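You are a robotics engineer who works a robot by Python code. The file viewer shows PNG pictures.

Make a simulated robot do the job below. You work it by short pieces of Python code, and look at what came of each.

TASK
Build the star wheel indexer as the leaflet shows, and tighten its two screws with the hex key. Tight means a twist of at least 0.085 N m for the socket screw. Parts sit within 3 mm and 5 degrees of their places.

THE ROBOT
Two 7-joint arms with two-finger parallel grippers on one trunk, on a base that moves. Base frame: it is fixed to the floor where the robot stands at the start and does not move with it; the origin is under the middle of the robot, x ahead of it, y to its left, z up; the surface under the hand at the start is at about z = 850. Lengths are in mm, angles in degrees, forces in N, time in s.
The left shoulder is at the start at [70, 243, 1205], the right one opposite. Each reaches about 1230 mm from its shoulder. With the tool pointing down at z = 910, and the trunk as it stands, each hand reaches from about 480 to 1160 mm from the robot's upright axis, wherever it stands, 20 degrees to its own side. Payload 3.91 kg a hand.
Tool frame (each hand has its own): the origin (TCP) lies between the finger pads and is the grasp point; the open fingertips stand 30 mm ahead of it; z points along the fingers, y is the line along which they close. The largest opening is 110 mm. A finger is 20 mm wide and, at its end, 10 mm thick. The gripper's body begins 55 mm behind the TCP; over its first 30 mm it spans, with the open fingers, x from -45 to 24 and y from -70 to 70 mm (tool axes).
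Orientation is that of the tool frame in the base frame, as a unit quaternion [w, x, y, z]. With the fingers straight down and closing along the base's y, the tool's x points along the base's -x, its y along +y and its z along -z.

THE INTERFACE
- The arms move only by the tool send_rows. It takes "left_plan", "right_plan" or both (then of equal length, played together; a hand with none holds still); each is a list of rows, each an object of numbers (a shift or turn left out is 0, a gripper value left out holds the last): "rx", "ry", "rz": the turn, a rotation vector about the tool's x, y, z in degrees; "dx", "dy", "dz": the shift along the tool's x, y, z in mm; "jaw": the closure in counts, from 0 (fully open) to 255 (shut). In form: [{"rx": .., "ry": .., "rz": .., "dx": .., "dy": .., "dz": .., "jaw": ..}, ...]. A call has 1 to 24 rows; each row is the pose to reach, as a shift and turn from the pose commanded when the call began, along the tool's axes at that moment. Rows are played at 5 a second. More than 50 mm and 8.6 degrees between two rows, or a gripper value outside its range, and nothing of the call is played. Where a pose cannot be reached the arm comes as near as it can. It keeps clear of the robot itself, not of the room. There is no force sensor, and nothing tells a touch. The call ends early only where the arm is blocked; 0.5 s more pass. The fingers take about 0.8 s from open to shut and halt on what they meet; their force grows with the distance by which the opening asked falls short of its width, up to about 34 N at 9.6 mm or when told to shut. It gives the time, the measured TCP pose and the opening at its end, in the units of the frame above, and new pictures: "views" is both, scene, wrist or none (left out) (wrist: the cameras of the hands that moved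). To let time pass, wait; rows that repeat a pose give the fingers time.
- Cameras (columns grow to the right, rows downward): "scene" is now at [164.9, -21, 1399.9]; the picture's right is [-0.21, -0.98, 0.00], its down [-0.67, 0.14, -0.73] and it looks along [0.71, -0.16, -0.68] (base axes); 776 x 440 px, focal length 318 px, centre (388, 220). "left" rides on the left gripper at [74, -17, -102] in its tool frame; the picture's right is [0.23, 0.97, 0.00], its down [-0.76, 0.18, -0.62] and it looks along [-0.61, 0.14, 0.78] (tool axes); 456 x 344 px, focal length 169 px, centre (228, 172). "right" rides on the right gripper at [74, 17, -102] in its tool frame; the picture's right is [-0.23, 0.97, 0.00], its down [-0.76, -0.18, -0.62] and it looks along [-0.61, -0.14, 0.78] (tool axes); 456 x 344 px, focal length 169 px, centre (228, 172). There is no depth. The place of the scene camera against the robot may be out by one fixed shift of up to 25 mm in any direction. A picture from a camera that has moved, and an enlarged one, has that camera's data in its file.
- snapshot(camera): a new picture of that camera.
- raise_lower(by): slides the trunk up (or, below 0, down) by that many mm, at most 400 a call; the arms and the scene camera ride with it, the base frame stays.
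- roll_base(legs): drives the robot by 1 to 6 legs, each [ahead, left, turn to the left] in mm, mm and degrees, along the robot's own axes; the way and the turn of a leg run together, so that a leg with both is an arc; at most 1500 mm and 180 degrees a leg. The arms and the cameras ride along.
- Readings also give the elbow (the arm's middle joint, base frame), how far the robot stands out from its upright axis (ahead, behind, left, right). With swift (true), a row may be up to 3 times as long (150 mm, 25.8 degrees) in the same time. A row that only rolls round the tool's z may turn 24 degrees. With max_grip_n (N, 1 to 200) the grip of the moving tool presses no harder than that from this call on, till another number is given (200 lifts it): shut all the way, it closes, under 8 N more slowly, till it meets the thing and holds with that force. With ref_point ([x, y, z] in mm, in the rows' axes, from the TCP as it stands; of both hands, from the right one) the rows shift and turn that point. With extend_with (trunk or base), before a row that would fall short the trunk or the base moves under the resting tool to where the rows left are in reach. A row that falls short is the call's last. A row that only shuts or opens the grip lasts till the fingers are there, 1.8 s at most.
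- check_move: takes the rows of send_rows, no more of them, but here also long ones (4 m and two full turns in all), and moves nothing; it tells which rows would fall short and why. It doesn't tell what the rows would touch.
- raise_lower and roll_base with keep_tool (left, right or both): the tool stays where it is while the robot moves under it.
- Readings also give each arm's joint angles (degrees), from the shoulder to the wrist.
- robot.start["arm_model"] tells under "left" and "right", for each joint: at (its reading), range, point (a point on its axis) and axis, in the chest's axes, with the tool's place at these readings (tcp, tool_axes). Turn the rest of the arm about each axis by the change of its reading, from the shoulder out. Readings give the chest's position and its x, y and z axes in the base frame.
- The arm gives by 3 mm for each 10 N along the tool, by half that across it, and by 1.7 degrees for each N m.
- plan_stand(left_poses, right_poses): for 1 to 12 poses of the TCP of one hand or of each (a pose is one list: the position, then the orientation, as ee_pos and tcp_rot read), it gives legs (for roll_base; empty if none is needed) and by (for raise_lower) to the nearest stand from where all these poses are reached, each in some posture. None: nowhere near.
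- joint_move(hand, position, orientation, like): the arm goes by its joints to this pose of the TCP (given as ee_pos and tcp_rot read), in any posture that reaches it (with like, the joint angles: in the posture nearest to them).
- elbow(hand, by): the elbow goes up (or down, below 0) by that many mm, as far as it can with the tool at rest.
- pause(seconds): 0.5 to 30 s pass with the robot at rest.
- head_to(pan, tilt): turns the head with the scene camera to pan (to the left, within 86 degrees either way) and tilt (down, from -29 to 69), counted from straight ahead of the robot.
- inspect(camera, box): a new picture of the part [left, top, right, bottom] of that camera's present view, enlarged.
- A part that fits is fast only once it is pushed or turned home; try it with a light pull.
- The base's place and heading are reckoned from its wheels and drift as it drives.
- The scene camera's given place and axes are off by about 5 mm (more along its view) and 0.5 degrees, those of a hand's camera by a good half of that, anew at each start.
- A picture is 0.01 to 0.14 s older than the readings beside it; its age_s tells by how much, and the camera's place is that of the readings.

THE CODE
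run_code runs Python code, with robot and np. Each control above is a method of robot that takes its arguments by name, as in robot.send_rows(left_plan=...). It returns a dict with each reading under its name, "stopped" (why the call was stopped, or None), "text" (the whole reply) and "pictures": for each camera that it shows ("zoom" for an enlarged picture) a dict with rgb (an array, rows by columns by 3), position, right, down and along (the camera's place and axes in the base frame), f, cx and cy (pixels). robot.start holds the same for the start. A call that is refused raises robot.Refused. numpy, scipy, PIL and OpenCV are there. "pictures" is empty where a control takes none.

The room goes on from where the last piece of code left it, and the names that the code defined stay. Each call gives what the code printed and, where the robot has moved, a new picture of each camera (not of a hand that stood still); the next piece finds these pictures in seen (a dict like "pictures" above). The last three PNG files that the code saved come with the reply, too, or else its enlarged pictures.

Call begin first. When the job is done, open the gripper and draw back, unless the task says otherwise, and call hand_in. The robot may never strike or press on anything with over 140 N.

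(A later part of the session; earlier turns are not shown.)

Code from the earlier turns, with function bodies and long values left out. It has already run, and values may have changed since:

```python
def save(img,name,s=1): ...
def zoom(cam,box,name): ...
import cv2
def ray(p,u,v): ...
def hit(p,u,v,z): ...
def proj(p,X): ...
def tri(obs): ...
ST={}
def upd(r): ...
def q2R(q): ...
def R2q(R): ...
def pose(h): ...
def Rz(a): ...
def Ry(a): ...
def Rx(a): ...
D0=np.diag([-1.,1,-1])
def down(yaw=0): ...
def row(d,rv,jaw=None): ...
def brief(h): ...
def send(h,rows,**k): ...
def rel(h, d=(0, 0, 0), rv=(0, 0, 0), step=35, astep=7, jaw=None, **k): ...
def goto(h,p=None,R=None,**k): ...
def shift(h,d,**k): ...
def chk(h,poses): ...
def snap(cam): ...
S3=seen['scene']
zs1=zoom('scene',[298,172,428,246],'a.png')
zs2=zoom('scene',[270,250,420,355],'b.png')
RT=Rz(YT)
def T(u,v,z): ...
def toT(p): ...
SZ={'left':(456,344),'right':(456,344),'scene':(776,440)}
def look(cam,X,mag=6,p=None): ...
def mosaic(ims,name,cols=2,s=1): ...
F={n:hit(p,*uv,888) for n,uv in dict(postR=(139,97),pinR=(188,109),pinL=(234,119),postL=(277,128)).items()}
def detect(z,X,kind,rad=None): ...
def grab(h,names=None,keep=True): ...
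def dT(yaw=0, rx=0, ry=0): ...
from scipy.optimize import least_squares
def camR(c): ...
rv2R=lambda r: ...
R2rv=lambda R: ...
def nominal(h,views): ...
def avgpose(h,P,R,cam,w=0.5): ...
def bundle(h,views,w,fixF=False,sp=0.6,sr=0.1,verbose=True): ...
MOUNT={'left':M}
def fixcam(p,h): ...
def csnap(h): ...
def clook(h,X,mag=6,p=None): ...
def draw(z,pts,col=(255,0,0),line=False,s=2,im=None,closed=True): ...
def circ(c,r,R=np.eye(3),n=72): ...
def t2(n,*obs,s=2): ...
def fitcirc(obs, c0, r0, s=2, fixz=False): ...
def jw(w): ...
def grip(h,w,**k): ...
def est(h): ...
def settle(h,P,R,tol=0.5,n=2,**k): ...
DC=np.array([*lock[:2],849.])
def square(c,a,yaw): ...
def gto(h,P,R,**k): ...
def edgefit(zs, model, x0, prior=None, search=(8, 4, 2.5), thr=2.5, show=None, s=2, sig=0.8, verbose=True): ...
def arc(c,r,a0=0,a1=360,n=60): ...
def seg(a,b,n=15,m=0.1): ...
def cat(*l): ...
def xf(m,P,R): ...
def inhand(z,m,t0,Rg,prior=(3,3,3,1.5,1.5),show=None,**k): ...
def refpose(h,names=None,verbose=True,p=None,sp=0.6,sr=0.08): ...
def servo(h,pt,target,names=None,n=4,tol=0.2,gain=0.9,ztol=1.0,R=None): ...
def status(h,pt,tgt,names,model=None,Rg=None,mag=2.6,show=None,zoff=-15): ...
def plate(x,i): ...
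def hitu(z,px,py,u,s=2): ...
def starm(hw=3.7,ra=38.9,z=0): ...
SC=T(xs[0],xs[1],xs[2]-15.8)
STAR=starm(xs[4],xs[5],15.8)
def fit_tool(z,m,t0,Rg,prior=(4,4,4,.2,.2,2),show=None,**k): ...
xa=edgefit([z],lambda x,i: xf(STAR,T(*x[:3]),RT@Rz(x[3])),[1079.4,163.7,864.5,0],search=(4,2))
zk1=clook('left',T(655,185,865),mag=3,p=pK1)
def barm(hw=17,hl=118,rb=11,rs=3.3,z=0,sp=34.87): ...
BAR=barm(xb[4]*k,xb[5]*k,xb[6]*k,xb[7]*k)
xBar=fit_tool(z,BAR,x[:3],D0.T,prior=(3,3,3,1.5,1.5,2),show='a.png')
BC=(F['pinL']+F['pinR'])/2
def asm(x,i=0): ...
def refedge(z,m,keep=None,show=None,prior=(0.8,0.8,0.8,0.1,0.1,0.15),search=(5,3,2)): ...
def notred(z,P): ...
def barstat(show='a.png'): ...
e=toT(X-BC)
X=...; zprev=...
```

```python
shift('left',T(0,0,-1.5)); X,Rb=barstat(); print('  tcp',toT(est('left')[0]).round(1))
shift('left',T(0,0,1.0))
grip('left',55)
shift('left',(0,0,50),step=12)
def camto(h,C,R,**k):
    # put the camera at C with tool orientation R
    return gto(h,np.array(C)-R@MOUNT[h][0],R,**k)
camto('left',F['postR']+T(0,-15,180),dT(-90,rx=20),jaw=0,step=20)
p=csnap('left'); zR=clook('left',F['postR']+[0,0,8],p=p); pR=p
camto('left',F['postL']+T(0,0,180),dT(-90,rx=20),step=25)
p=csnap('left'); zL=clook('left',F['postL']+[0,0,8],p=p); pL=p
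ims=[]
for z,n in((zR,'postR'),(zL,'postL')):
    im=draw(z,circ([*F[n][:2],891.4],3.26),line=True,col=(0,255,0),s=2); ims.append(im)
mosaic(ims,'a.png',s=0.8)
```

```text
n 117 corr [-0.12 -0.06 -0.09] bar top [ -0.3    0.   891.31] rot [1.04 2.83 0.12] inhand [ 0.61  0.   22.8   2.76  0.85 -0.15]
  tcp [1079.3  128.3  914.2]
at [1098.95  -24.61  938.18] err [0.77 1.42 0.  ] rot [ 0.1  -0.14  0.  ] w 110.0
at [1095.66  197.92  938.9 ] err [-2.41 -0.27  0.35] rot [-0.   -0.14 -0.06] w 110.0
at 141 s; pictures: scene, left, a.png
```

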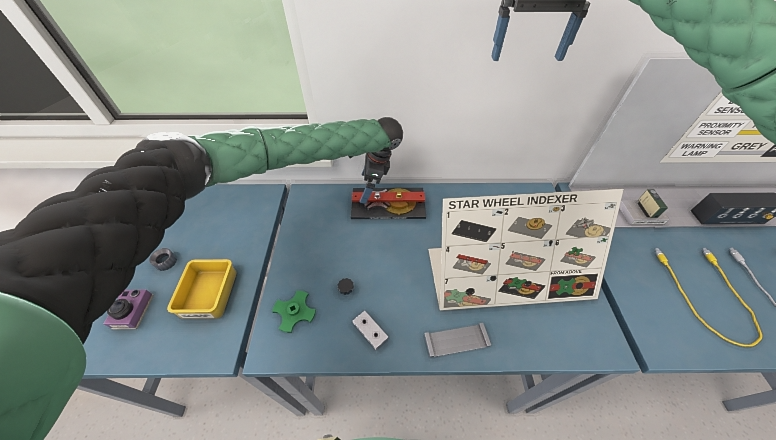

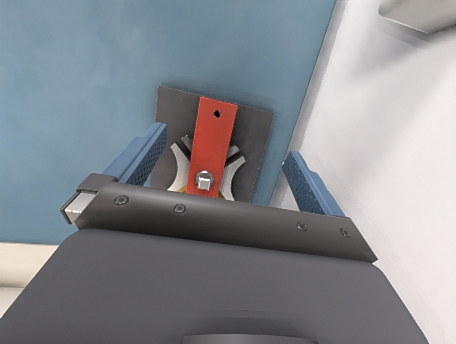

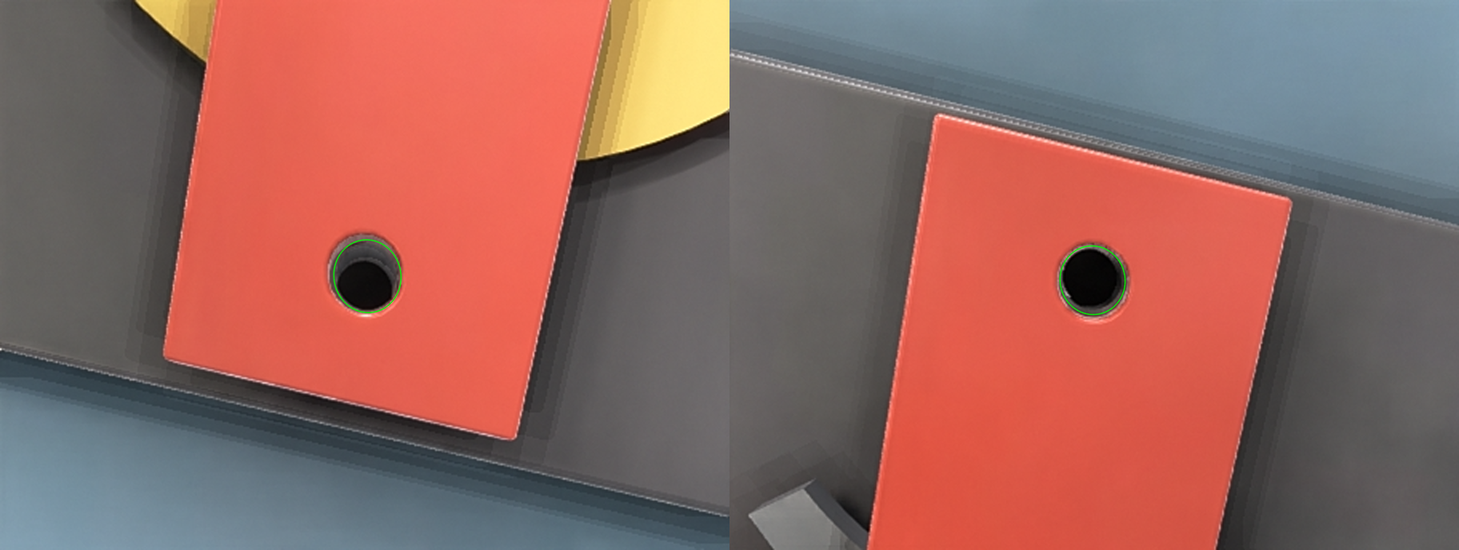

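```python
goto('left',T(1040,200,1000),dT(-80),step=25)
goto('left',T(680,190,975),dT(-45),step=35)
pK2=csnap('left')
s1=hit(zk1,358/2,427/2,871); s2=hit(zk1,554/2,358/2,871); print(toT(s1),toT(s2))
zk2=clook('left',(s1+s2)/2,mag=4,p=pK2)
goto('left',T(665,215,925),dT(-70),step=25); print(brief('left'))
pK3=csnap('left'); zk3=clook('left',(s1+s2)/2,mag=4,p=pK3)
save(zk2['rgb'],'a.png',2); save(zk3['rgb'],'b.png',2)
```

```text
[641.721 162.424 871.   ] [674.122 191.387 871.   ]
left t=146.3 p=[694.3  89.2 925.1] rpy=[  0.16  -0.01 -80.34] w=110.0 q=[52.1, 40.2, -95.3, 127.1, 48.3, -84.8, 20.5] el=[751.5, 582.7, 1185.3]
at 146 s; pictures: scene, left, a.png, b.png
```

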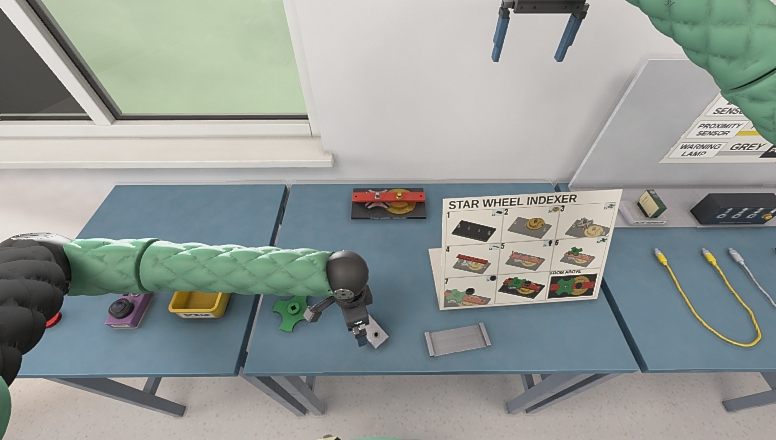

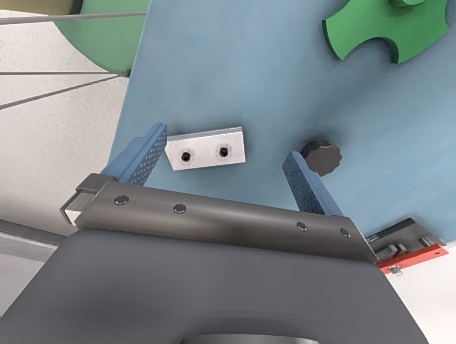

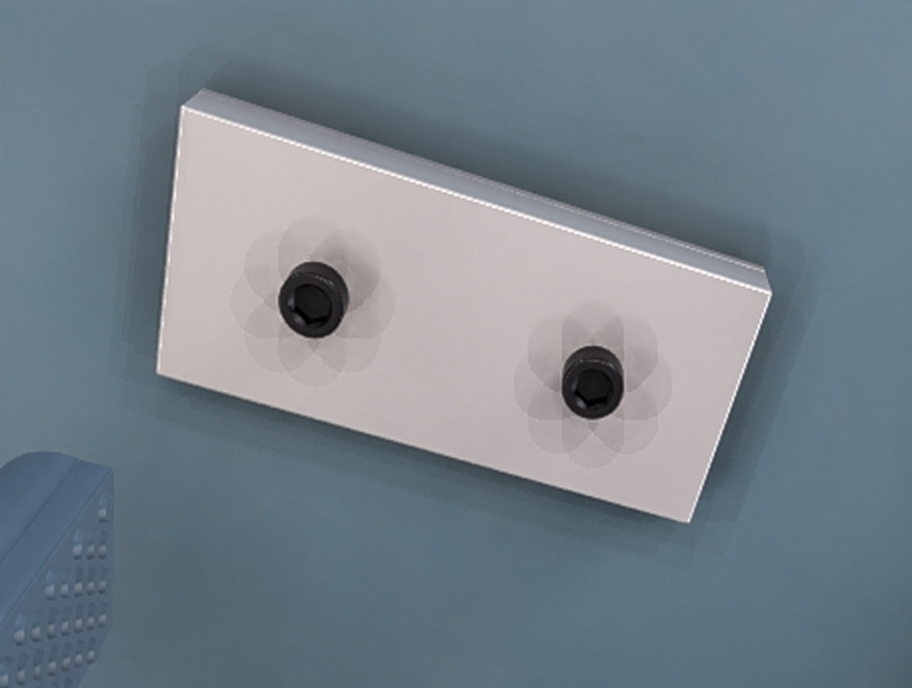

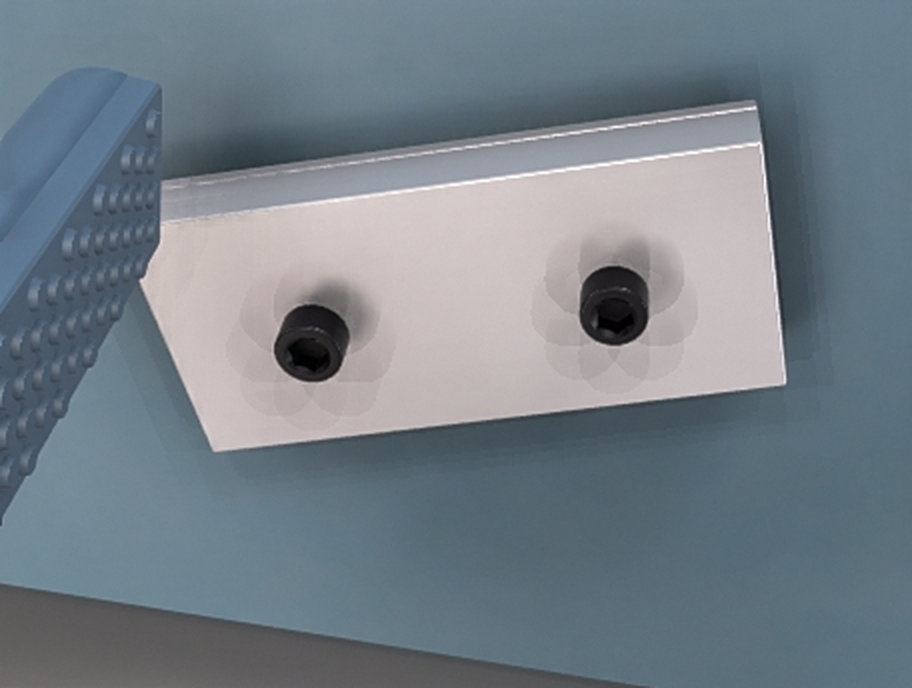

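```python
k1=t2('c1',(zk1,230,363),(zk2,182,106))
k2=t2('c2',(zk1,644,209),(zk2,771,293),(zk3,761,143))
k3=t2('c3',(zk1,671,409),(zk2,690,522),(zk3,786,384))
k4=t2('c4',(zk1,295,534),(zk2,157,374),(zk3,213,451))
h1=t2('h1',(zk1,357,428),(zk2,311,306),(zk3,309,354))
h2=t2('h2',(zk1,554,359),(zk2,592,390),(zk3,615,318))
print(np.linalg.norm(k2-k1),np.linalg.norm(k3-k2),np.degrees(np.arctan2(*toT(k3-k4)[[1,0]])))
def headsil(c,cam,r=5,h=6,n=24):
    # silhouette of a screw head with top centre c, seen from cam
    a=np.degrees(np.arctan2(cam[1]-c[1],cam[0]-c[0]))
    return cat(arc(np.array(c)-[0,0,0.3],r,a+100,a+260,n),arc(np.array(c)-[0,0,h],r,a-80,a+80,n))
zs=[zk1,zk2,zk3]
x=edgefit(zs,lambda x,i: cat(headsil(x[:3],zs[i]['position'],x[6],x[7]),headsil(x[3:6],zs[i]['position'],x[6],x[7])),[*h1,*h2,5,6],search=(4,2),show='a.png')
print(toT(x[:3]),toT(x[3:6]),x[6:]); h1,h2=x[:3],x[3:6]
```

```text
c1 [611.4 161.4 863.2] [0.32, 0.32]
c2 [679.5 220.9 860.3] [0.33, 0.46, 0.2]
c3 [705.6 191.4 861.5] [0.23, 0.39, 0.28]
c4 [637.8 131.1 861.3] [0.42, 0.43, 0.19]
h1 [641.9 161.  867.5] [0.3, 0.38, 0.12]
h2 [675.2 190.6 867.8] [0.4, 0.43, 0.42]
90.44835909833438 39.4281767460475 41.67385253541545
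edgefit n 288 med|r| 0.3 inl 0.85
[641.905 160.707 867.633] [675.297 190.787 868.269] [4.801 6.201]
at 146 s; pictures: a.png
```

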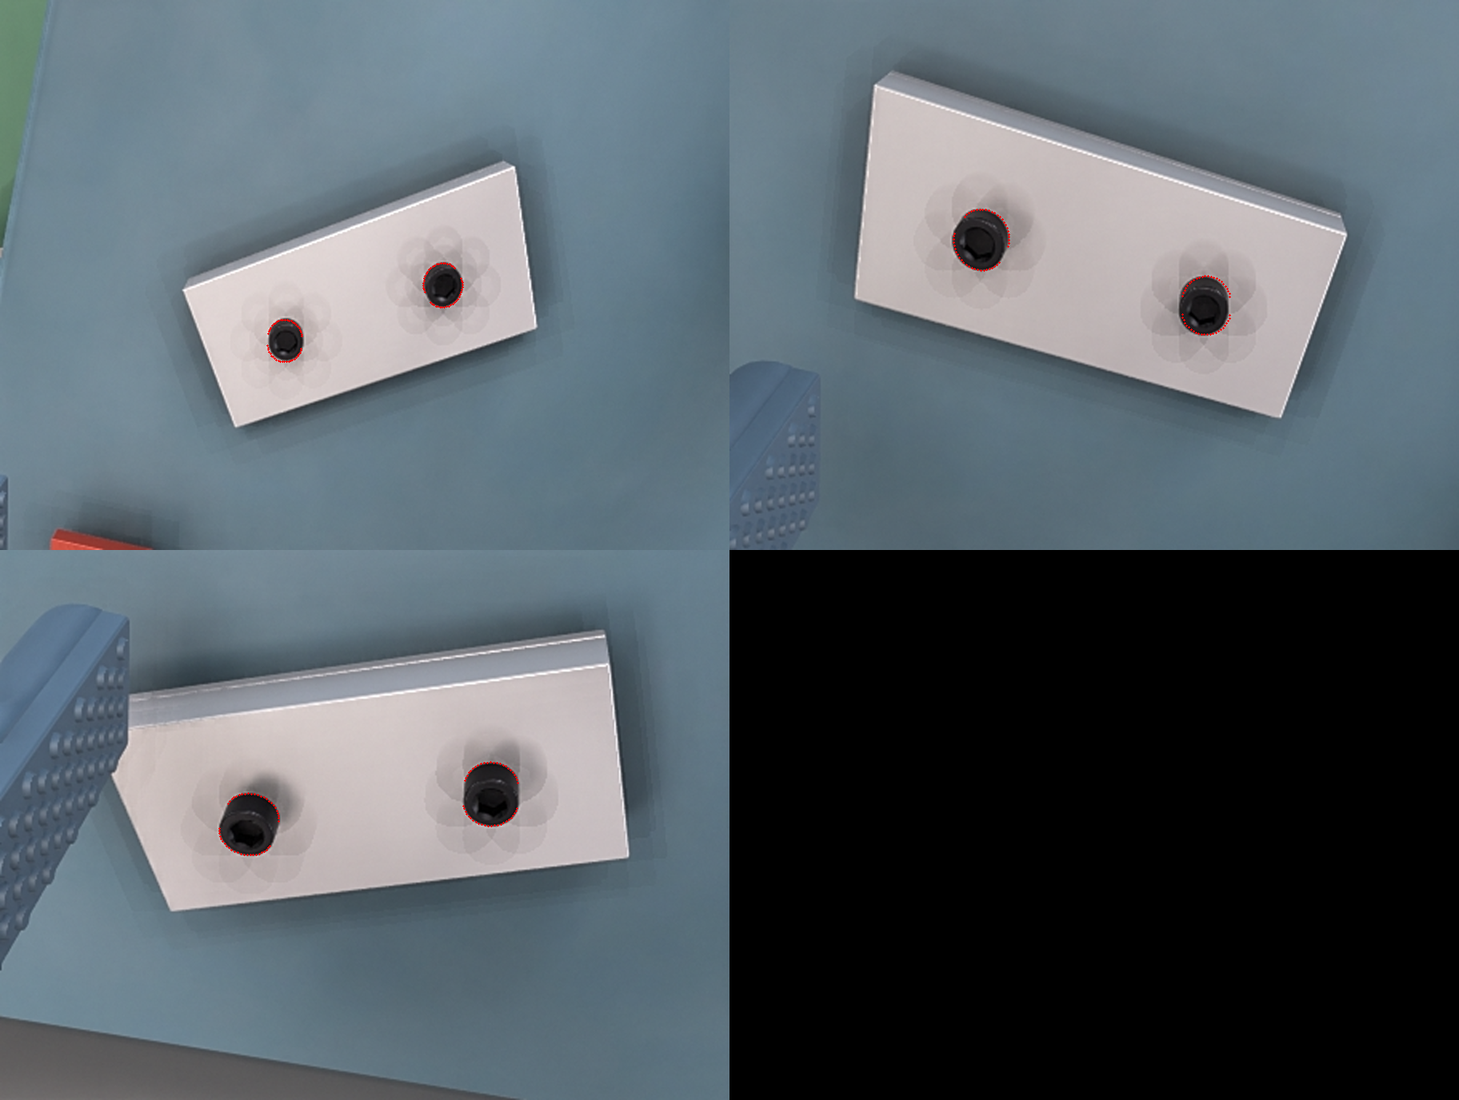

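```python
def rect(a,b,z=0,n=20): 
    c=[(-a,-b,z),(a,-b,z),(a,b,z),(-a,b,z)]; return cat(*[seg(c[i],c[(i+1)%4],n) for i in range(4)])
xk=edgefit(zs,lambda x,i: xf(rect(x[4],x[5]),T(*x[:3]),RT@Rz(x[3])),[658.6,175.8,861.8,41.7,45,20],search=(4,2)); print(xk)
BLK=xf(rect(xk[4],xk[5]),T(*xk[:3]),RT@Rz(xk[3])); zblk=xk[2]
goto('left',T(675,200,945),dT(-48),jaw=jw(26))
gto('left',[h2[0],h2[1],905],dT(-48),step=15)
def headrel(h,hw,m,keep=None,mag=4,show='a.png',zfix=None):
    p=csnap(h); z=clook(h,hw+[0,0,-3],mag=mag,p=p); q=refedge(z,m,keep)
    z6=clook(h,hw+[0,0,-3],mag=6,p=q)
    x=edgefit([z6],lambda x,i: headsil([x[0],x[1],hw[2]],q['position'],4.9,6),hw[:2],search=(6,3),show=show,verbose=False)
    X=np.array([x[0],x[1],hw[2]]); t=q['R'].T@(X-q['P']); print('corr',toT(q['corr'][:3]).round(2),'head',toT(X).round(2),'in tool',t.round(2)); return q,t
def notblue(z,P):
    im=z['rgb'].astype(int); H,W=im.shape[:2]; uv=proj(z,P)
    # hidden by the fingers or the gripper's body?
    Pt=(P-z['P'])@z['R']; C=MOUNT[z['h']][0]; w=ST[z['h']+'_width']/2; ok=np.ones(len(P),bool)
    for s in np.linspace(0.05,1,80):
        Q=C+(Pt-C)*s
        ok&=~((abs(Q[:,0])<12)&(abs(Q[:,1])>w-1.5)&(abs(Q[:,1])<w+np.where(Q[:,2]>10,12,16))&(Q[:,2]<32))
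        ok&=~((Q[:,0]<26)&(Q[:,2]<-53)&(abs(Q[:,1])<72))
    return ok
q,t=headrel('left',np.array([h2[0],h2[1],zblk+6]),BLK,notblue,mag=3)
```

```text
edgefit n 239 med|r| 0.3 inl 0.84
[658.739 175.878 860.596  41.485  45.763  20.292]
at [675.84 191.78 905.38] err [0.54 0.99 0.38] rot [ 0.07 -0.    0.05] w 25.6
corr [-0.73 -0.21 -0.8 ] head [676.06 190.19 866.6 ] in tool [-1.72 -0.25 37.99]
at 149 s; pictures: scene, left, a.png
```

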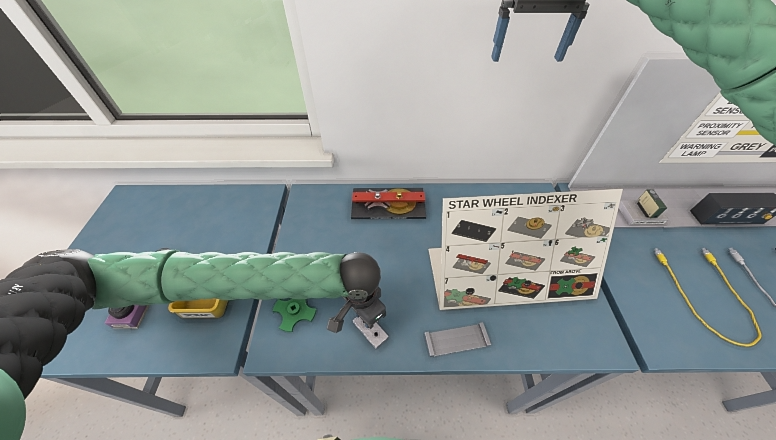

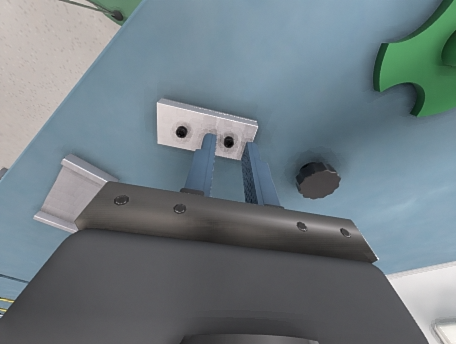

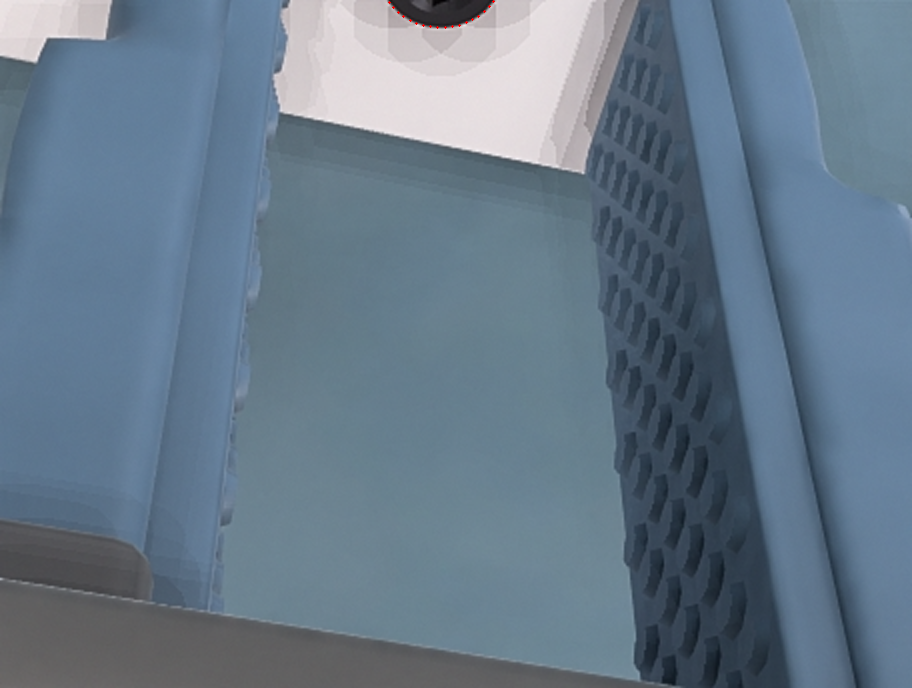

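```python
FULL={'left':(169.3,228.,172.),'right':(169.3,228.,172.),'scene':(317.8,388.,220.)}
def look(cam,X,mag=6,p=None):
    if p is None: p=snap(cam)
    p=dict(p); p['f'],p['cx'],p['cy']=FULL[cam]
    u,v=proj(p,X); W,H=SZ[cam]; w=W/mag/2; h=H/mag/2
    u=min(max(u,w),W-w); v=min(max(v,h),H-h)
    box=[int(round(u-w)),int(round(v-h)),int(round(u-w))+int(round(2*w)),int(round(v-h))+int(round(2*h))]
    box[2]=min(box[2],W); box[3]=min(box[3],H)
    z=robot.inspect(camera=cam,box=box)['pictures']['zoom']; z['cam']=cam; z['box']=box
    return z
def headfit(h,hw,p,show=None,r=4.9):
    z6=clook(h,hw+[0,0,-3],mag=6,p=p)
    x=edgefit([z6],lambda x,i: headsil([x[0],x[1],hw[2]],p['position'],r,6),hw[:2],search=(10,5,3),show=show,verbose=False)
    return np.array([x[0],x[1],hw[2]]),z6
p=csnap('left'); a,_=headfit('left',np.array([*h1[:2],868]),p,'b.png'); b,_=headfit('left',np.array([*h2[:2],868]),p,'a.png')
C=p['position']; k=45/np.linalg.norm(a-b); print(toT(a),toT(b),1/k*45,toT(C+(b-C)*k),'in tool',p['R'].T@(b-p['P']),p['R'].T@(C+(b-C)*k-p['P']))
```

```text
[642.861 160.758 868.   ] [676.474 190.608 868.   ] 44.953827886537134 [676.541 190.562 867.853] in tool [-1.326 -0.346 37.383] [-1.405 -0.327 37.53 ]
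at 149 s; pictures: b.png, a.png
```

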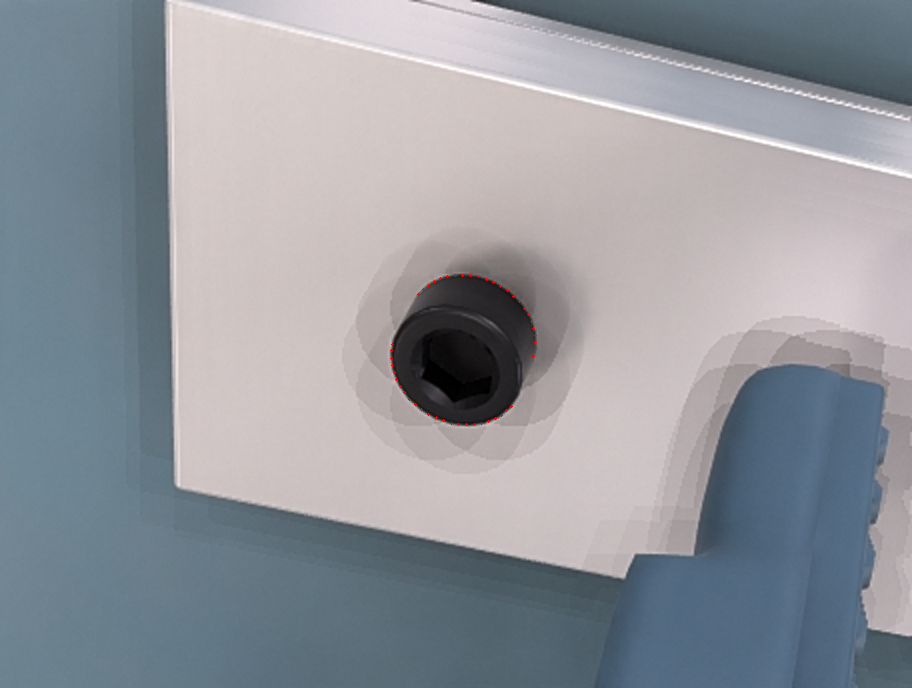

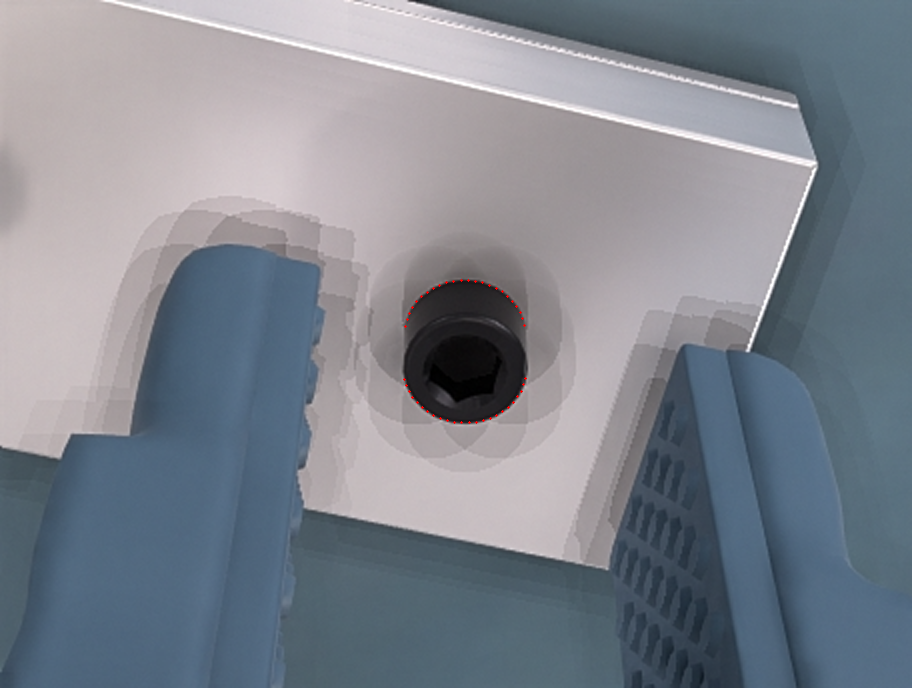

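```python
rel('left',(-1.0,-0.2,12.3),step=6)
def twoheads():
    p=csnap('left'); a,_=headfit('left',np.array([*h1[:2],868]),p); b,z6=headfit('left',np.array([*h2[:2],868]),p,'a.png')
    C=p['position']; k=45/np.linalg.norm(a-b); t=p['R'].T@(C+(b-C)*k-p['P']); print('in tool',p['R'].T@(b-p['P']),t); return t
t=twoheads()
```

```text
in tool [ 0.478  0.308 26.1  ] [ 0.309  0.35  26.395]
at 150 s; pictures: scene, left, a.png
```

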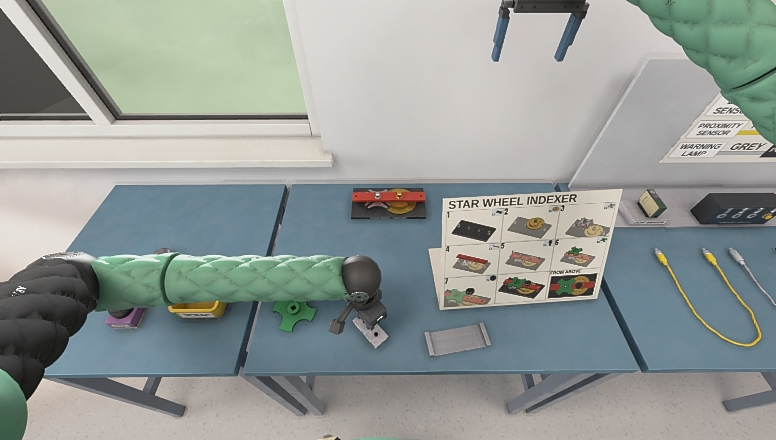

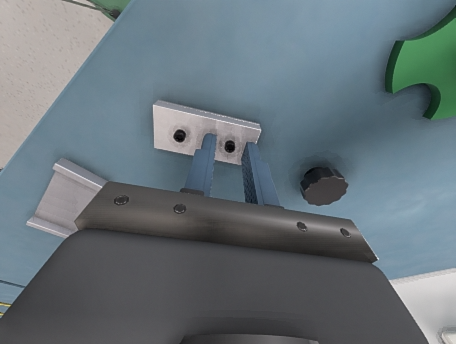

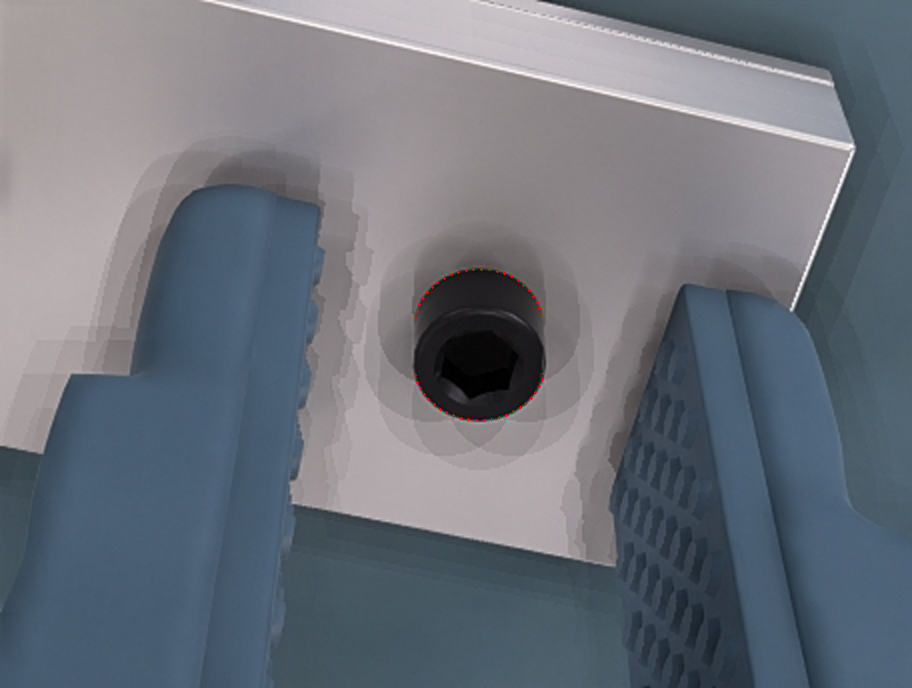

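```python
rel('left',(0,0,1.3)); t=twoheads()
grip('left',14); r=grip('left',0,max_grip_n=20); print(brief('left'))
p=csnap('left'); zA=clook('left',p['P']+p['R']@[0,0,32],p=p)
rel('left',(0,0,-24),step=4); print(brief('left'))
p=csnap('left'); zB=clook('left',p['P']+p['R']@[0,0,32],p=p)
save(zA['rgb'],'a.png',2); save(zB['rgb'],'b.png',2)
```

```text
in tool [ 0.513  0.304 26.096] [ 0.316  0.353 26.44 ]
left t=151.8 p=[699.3  63.3 894.2] rpy=[  0.04   0.16 -58.41] w=8.4 q=[47.0, 37.1, -91.5, 122.6, 45.7, -85.9, 39.8] el=[736.8, 562.1, 1148.5]
left t=153.3 p=[698.1  63.4 915.2] rpy=[  0.04   0.16 -58.41] w=8.4 q=[47.8, 37.4, -90.6, 124.5, 46.9, -87.7, 40.4] el=[741.0, 563.3, 1156.8]
at 153 s; pictures: scene, left, a.png, b.png
```

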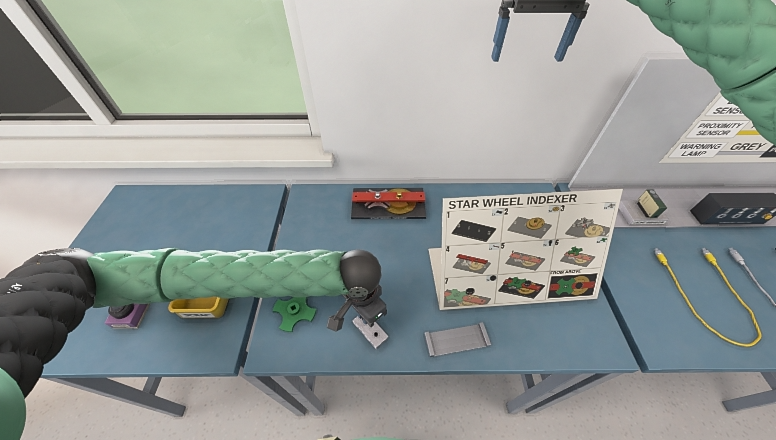

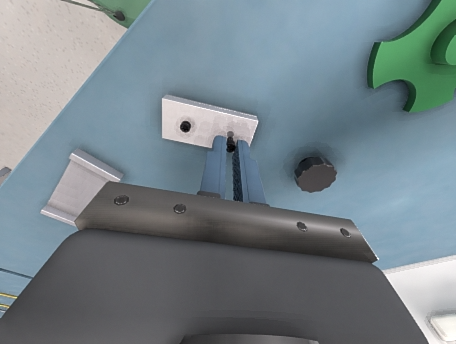

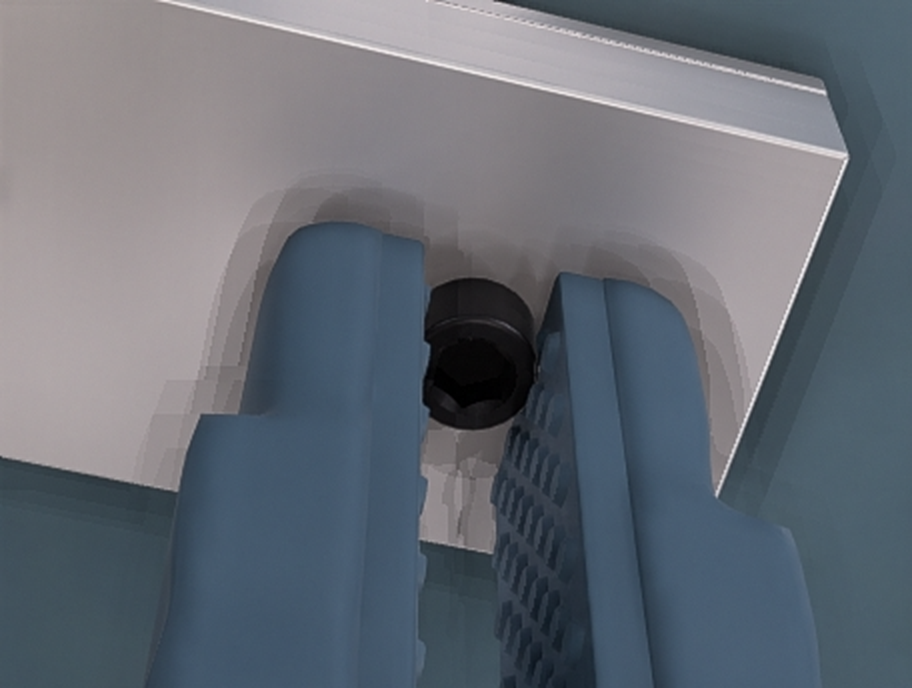

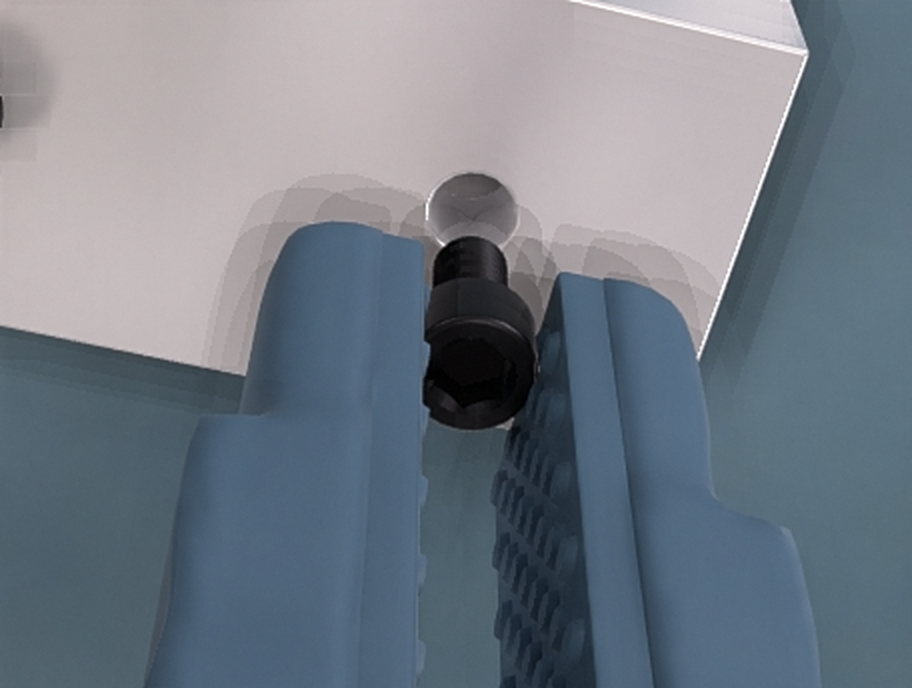

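```python
def screwsil(c,ax,cam,L,rs=2.9):
    # c head top centre, ax = unit vector toward the tip
    e1=cam-c; e1=e1-ax*(e1@ax); e1/=np.linalg.norm(e1); e2=np.cross(ax,e1); B=np.stack([e1,e2,ax],1)
    m=cat(arc((0,0,0.3),4.9,125,235,16),arc((0,0,6),4.9,-70,-40,5),arc((0,0,6),4.9,40,70,5),arc((0,0,6+L),rs,-80,80,20),seg((0,rs,6+L*0.55),(0,rs,6+L),6),seg((0,-rs,6+L*0.55),(0,-rs,6+L),6))
    return xf(m,c,B)
def screwfit(z,zt,x0=(0.3,0.15,12),show='a.png'):
    x=edgefit([z],lambda x,i: screwsil(z['P']+z['R']@[x[0],x[1],zt],z['R'][:,2],z['position'],x[2]),x0,search=(6,3,2),show=show); print('screw',x); return x
xsc=screwfit(zB,26.0)
# scene camera shift from the plate features
obs=[(zs1,350.5,154.5,'postL'),(zs1,478.5,149,'pinL'),(zs1,606,149.5,'pinR'),(zs1,734.5,153,'postR'),(zs1,120,240,None)]
pts=[(zs1,350.5,154.5,F['postL']),(zs1,734.5,153,F['postR']),(zs1,118,238,DC+[0,0,38]),(zs2,586,76,SC+[0,0,38]),(zs2,473,297,np.array([*h2[:2],868])),(zs2,521,352,np.array([*h1[:2],868]))]
def scam(p,x):
    q=dict(p); Rc=camR(p)@rv2R(x[3:]); q.update(position=p['position']+x[:3],right=Rc[:,0],down=Rc[:,1],along=Rc[:,2]); return q
so=least_squares(lambda x: np.concatenate([proj(scam(z,x),X)-[u,v] for z,u,v,X in pts]+[x[:3]/15,x[3:]/0.5]),np.zeros(6)); SX=so.x; print(SX,so.fun.round(1))
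Sc=scam(S3,SX)
print('table back',toT(hit(scam(zs1,SX),400,70,850)),toT(hit(scam(zs1,SX),400,47,850)))
print('left cam',toT(hit(pL,303,106,850)),toT(hit(pL,308,108,850)))
print('sill corner',toT(tri([(pL,380,10),(Sc,333,167)])[0]),tri([(pL,380,10),(Sc,333,167)])[1])
z=zoom('scene',[270,120,400,194],'b.png')
```

```text
edgefit n 53 med|r| 0.12 inl 0.91
screw [ 0.862  0.586 10.834]
[-13.064 -12.231  -4.748  -0.009  -0.031   0.133] [ 0.8 -0.2 -0.8  0.1  0.1 -0.2 -0.2 -0.3 -0.8 -0.3  1.   0.9 -0.9 -0.8 -0.3 -0.  -0.1  0.3]
table back [1179.967  212.738  850.   ] [1199.718  213.551  850.   ]
left cam [1180.895  264.933  850.   ] [1187.937  264.145  850.   ]
sill corner [1162.177  311.583  944.048] [0.34, 0.34]
at 153 s; pictures: a.png, b.png
```

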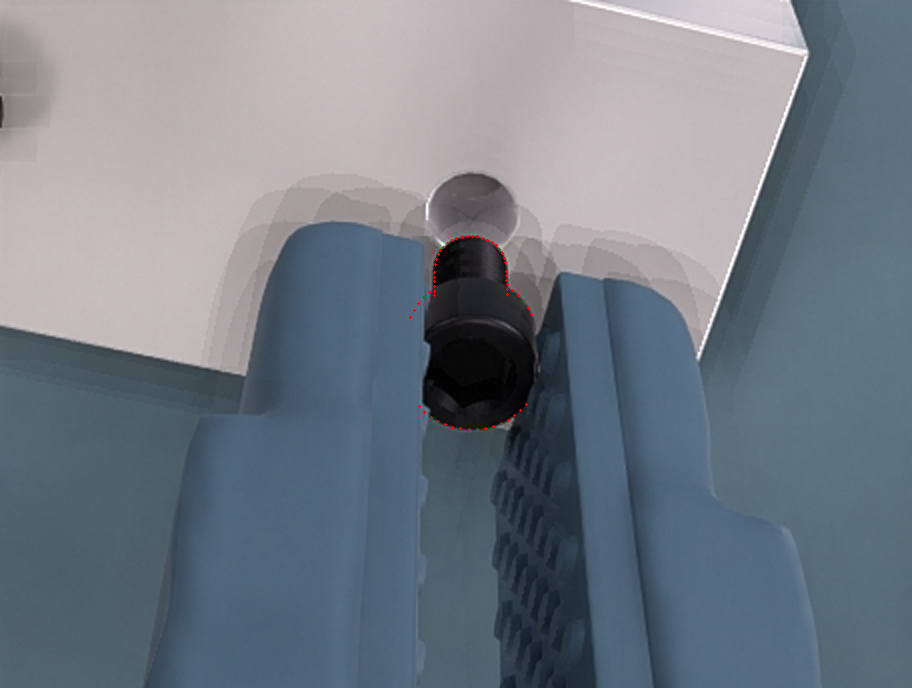

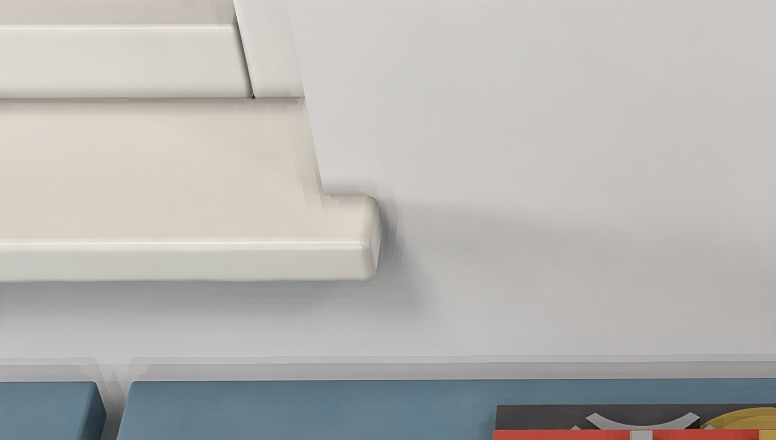

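```python
shift('left',(0,0,70),step=20)
goto('left',T(900,230,985),dT(20),step=30)
HL=np.array([*F['postL'][:2],891.4]); HR=np.array([*F['postR'][:2],891.4])
chk('left',[(HL+[0,0,70],dT(90))])
gto('left',HL+[0,0,70],dT(90),step=25); print(brief('left'))
gto('left',HL+[0,0,52],dT(90),step=8)
p=csnap('left'); zB=clook('left',p['P']+p['R']@[0,0,40],p=p); save(zB['rgb'],'a.png',2)
def slook(X,mag=6):
    p=scam(snap('scene'),SX); return clook('scene',X,mag,p)
z=slook(HL+[0,0,10]); u,v=proj(z,HL+[0,0,10]); save(z['rgb'][int(v)-70:int(v)+70,int(u)-100:int(u)+100],'b.png',5)
```

```text
every row is in reach
at [1080.96  233.03  962.44] err [ 1.59 -0.29  1.04] rot [-0.01  0.08 -0.13] w 8.4
left t=159.9 p=[1105.6   32.8  962.5] rpy=[ 0.    0.   79.29] w=8.4 q=[50.0, 22.5, -58.2, 79.3, 51.2, -94.1, 134.8] el=[785.2, 432.0, 1146.1]
at [1078.44  232.24  943.73] err [-0.93 -1.08  0.33] rot [ 0.05 -0.02 -0.15] w 8.4
at 161 s; pictures: scene, left, a.png, b.png
```

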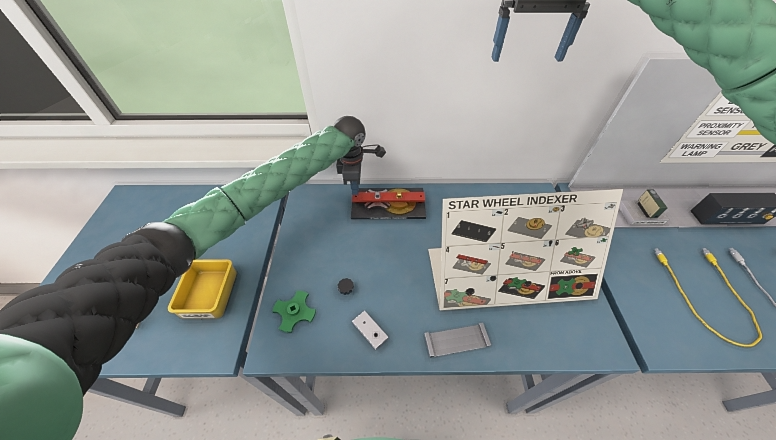

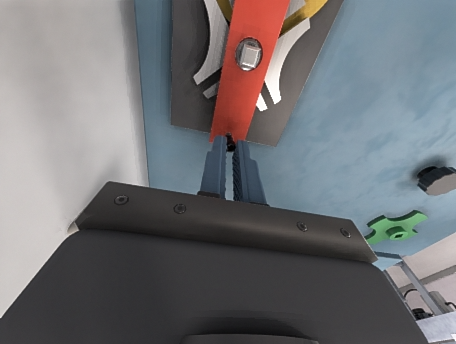

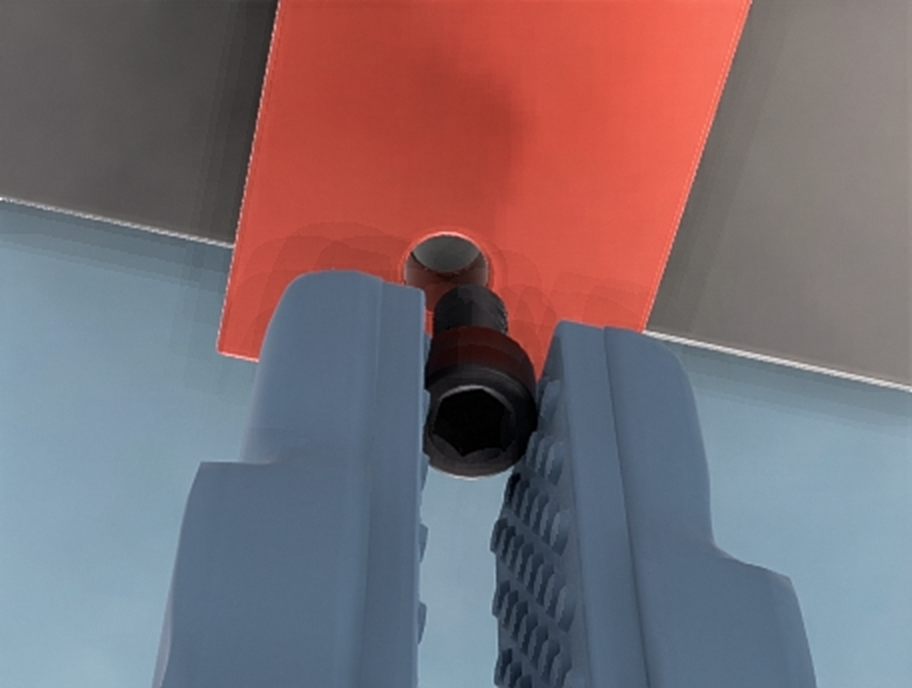

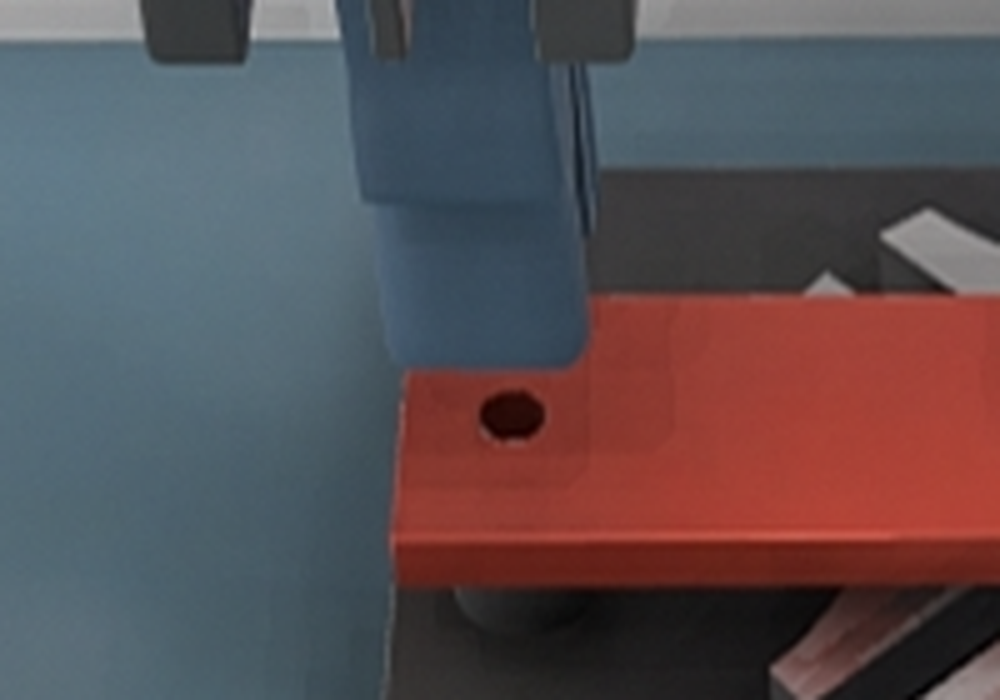

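```python
BARW=xf(BAR,np.array([BC[0],BC[1],891.4]),RT@Rz(-90))
def starvis():
    m=xf(STAR,T(*xa[:3]),RT@Rz(xa[3])); return m
def vis_bar(z,P):
    ok=notblue(z,P)
    # points under the bridge
    C=z['position']; s=(891.4-C[2])/(P[:,2]-C[2]); Q=(C+(P-C)*s[:,None]-BC)@RT
    s2=(883.4-C[2])/(P[:,2]-C[2]); Q2=(C+(P-C)*s2[:,None]-BC)@RT
    ok&=~((P[:,2]<885)&((abs(Q[:,0])<20)|(abs(Q2[:,0])<20)))
    return ok
WM=cat(BARW,starvis())
def holestat(h,H,show='a.png',mag=1.8,pts=None,verbose=True):
    p=csnap(h); z=clook(h,H+(BC-H)*[0.25,0.25,0],mag=mag,p=p); q=refedge(z,WM,vis_bar,show='b.png' if show else None)
    z6=clook(h,H+[0,0,4],mag=6,p=q)
    a=np.degrees(np.arctan2(*(q['position']-H)[[1,0]]))
    x=edgefit([z6],lambda x,i: cat(arc([x[0],x[1],H[2]],3.3,a-75,a+75,24)),H[:2],prior=(.5,.5),search=(6,3),verbose=False)
    Hm=np.array([x[0],x[1],H[2]]); t=q['R'].T@(Hm-q['P'])
    if verbose: print('corr',toT(q['corr'][:3]).round(2),'tcp',toT(q['P']-H).round(2),'hole dev',toT(Hm-H).round(2),'hole in tool',t.round(2),'tilt',toT(q['R'][:,2])[:2].round(4),'w',ST[h+'_width'])
    if show:
        im=draw(z6,circ(Hm,3.3),line=True,col=(0,255,0))
        if pts is not None: draw(z6,circ(q['P']+q['R']@pts,2.9),line=True,col=(255,255,0),im=im)
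        save(im,show)
    return q,t,z6
q,t,z6=holestat('left',HL)
xsc=screwfit(z6,26.0,show=None); xs2=screwfit(z6,24.0,x0=(1.7,0.15,11),show=None)
```

```text
corr [-0.11  0.44 -0.22] tcp [-1.04 -0.64 52.11] hole dev [ 0.23 -0.52  0.  ] hole in tool [-0.12 -1.22 52.11] tilt [0.001 0.   ] w 8.4
edgefit n 53 med|r| 0.3 inl 0.91
screw [ 0.871  0.544 10.837]
edgefit n 53 med|r| 0.29 inl 0.91
screw [ 2.053  0.215 10.373]
at 161 s; pictures: b.png, a.png
```

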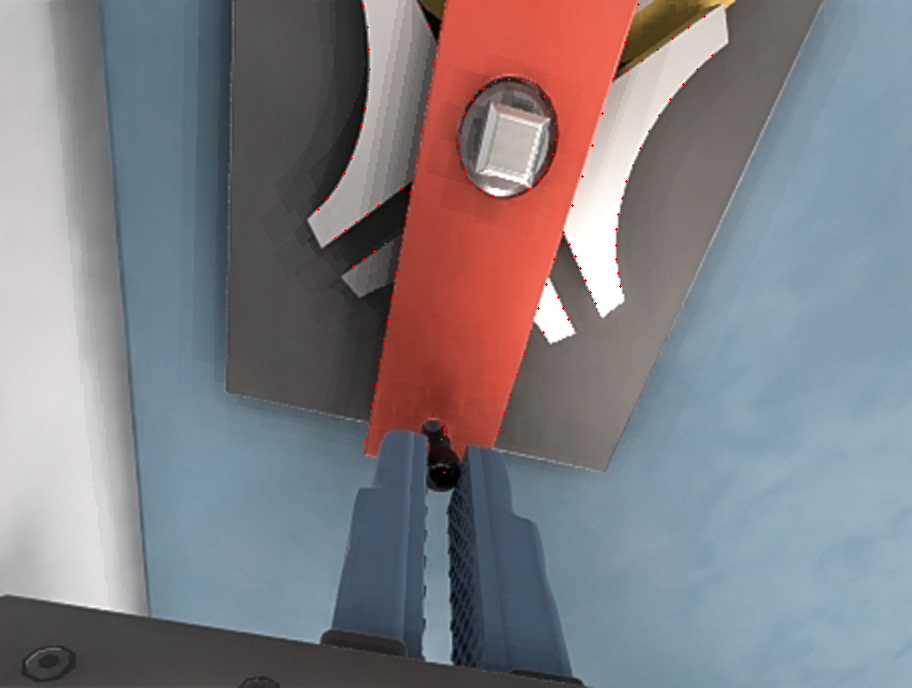

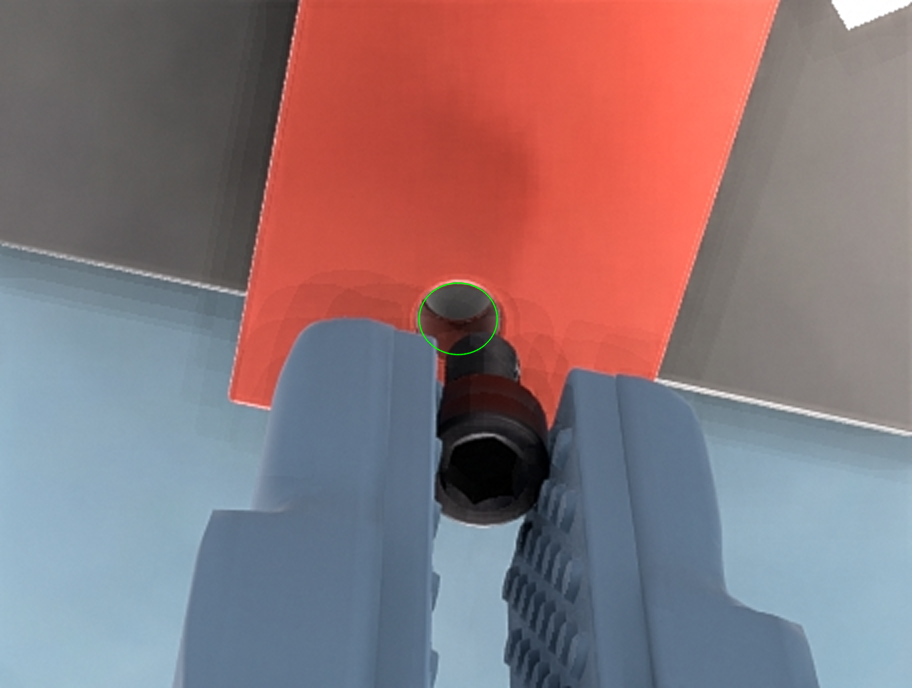

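```python
tip=np.array([1.4,0.38,41.7])
def holestat(h,H,show='a.png',mag=1.8,pts=None,verbose=True):
    p=csnap(h); z=clook(h,H+(BC-H)*[0.25,0.25,0],mag=mag,p=p); q=refedge(z,WM,vis_bar)
    t=q['R'].T@(H-q['P']); z6=clook(h,H+[0,0,4],mag=6,p=q)
    if verbose: print('corr',toT(q['corr'][:3]).round(2),'tcp',toT(q['P']-H).round(2),'hole in tool',t.round(2),'tilt',toT(q['R'][:,2])[:2].round(4),'w',ST[h+'_width'])
    if show:
        im=cv2.resize(z6['rgb'],None,fx=2,fy=2,interpolation=cv2.INTER_CUBIC)
        draw(z6,circ(H,3.3,n=16),col=(0,255,0),im=im) if False else None
        for a in proj(z6,circ(H,3.4,n=24))*2-.5: cv2.circle(im,(int(round(a[0])),int(round(a[1]))),1,(0,255,0),-1)
        save(im,show)
    return q,t,z6
rel('left',(-1.4,-0.9,7),step=4)
q,t,z6=holestat('left',HL); print(t-tip)
```

```text
corr [-0.7   0.33 -1.07] tcp [-0.12  2.   43.48] hole in tool [ 1.26  0.45 43.5 ] tilt [ 0.013 -0.017] w 8.4
[-0.139  0.072  1.801]
at 162 s; pictures: scene, left, a.png
```

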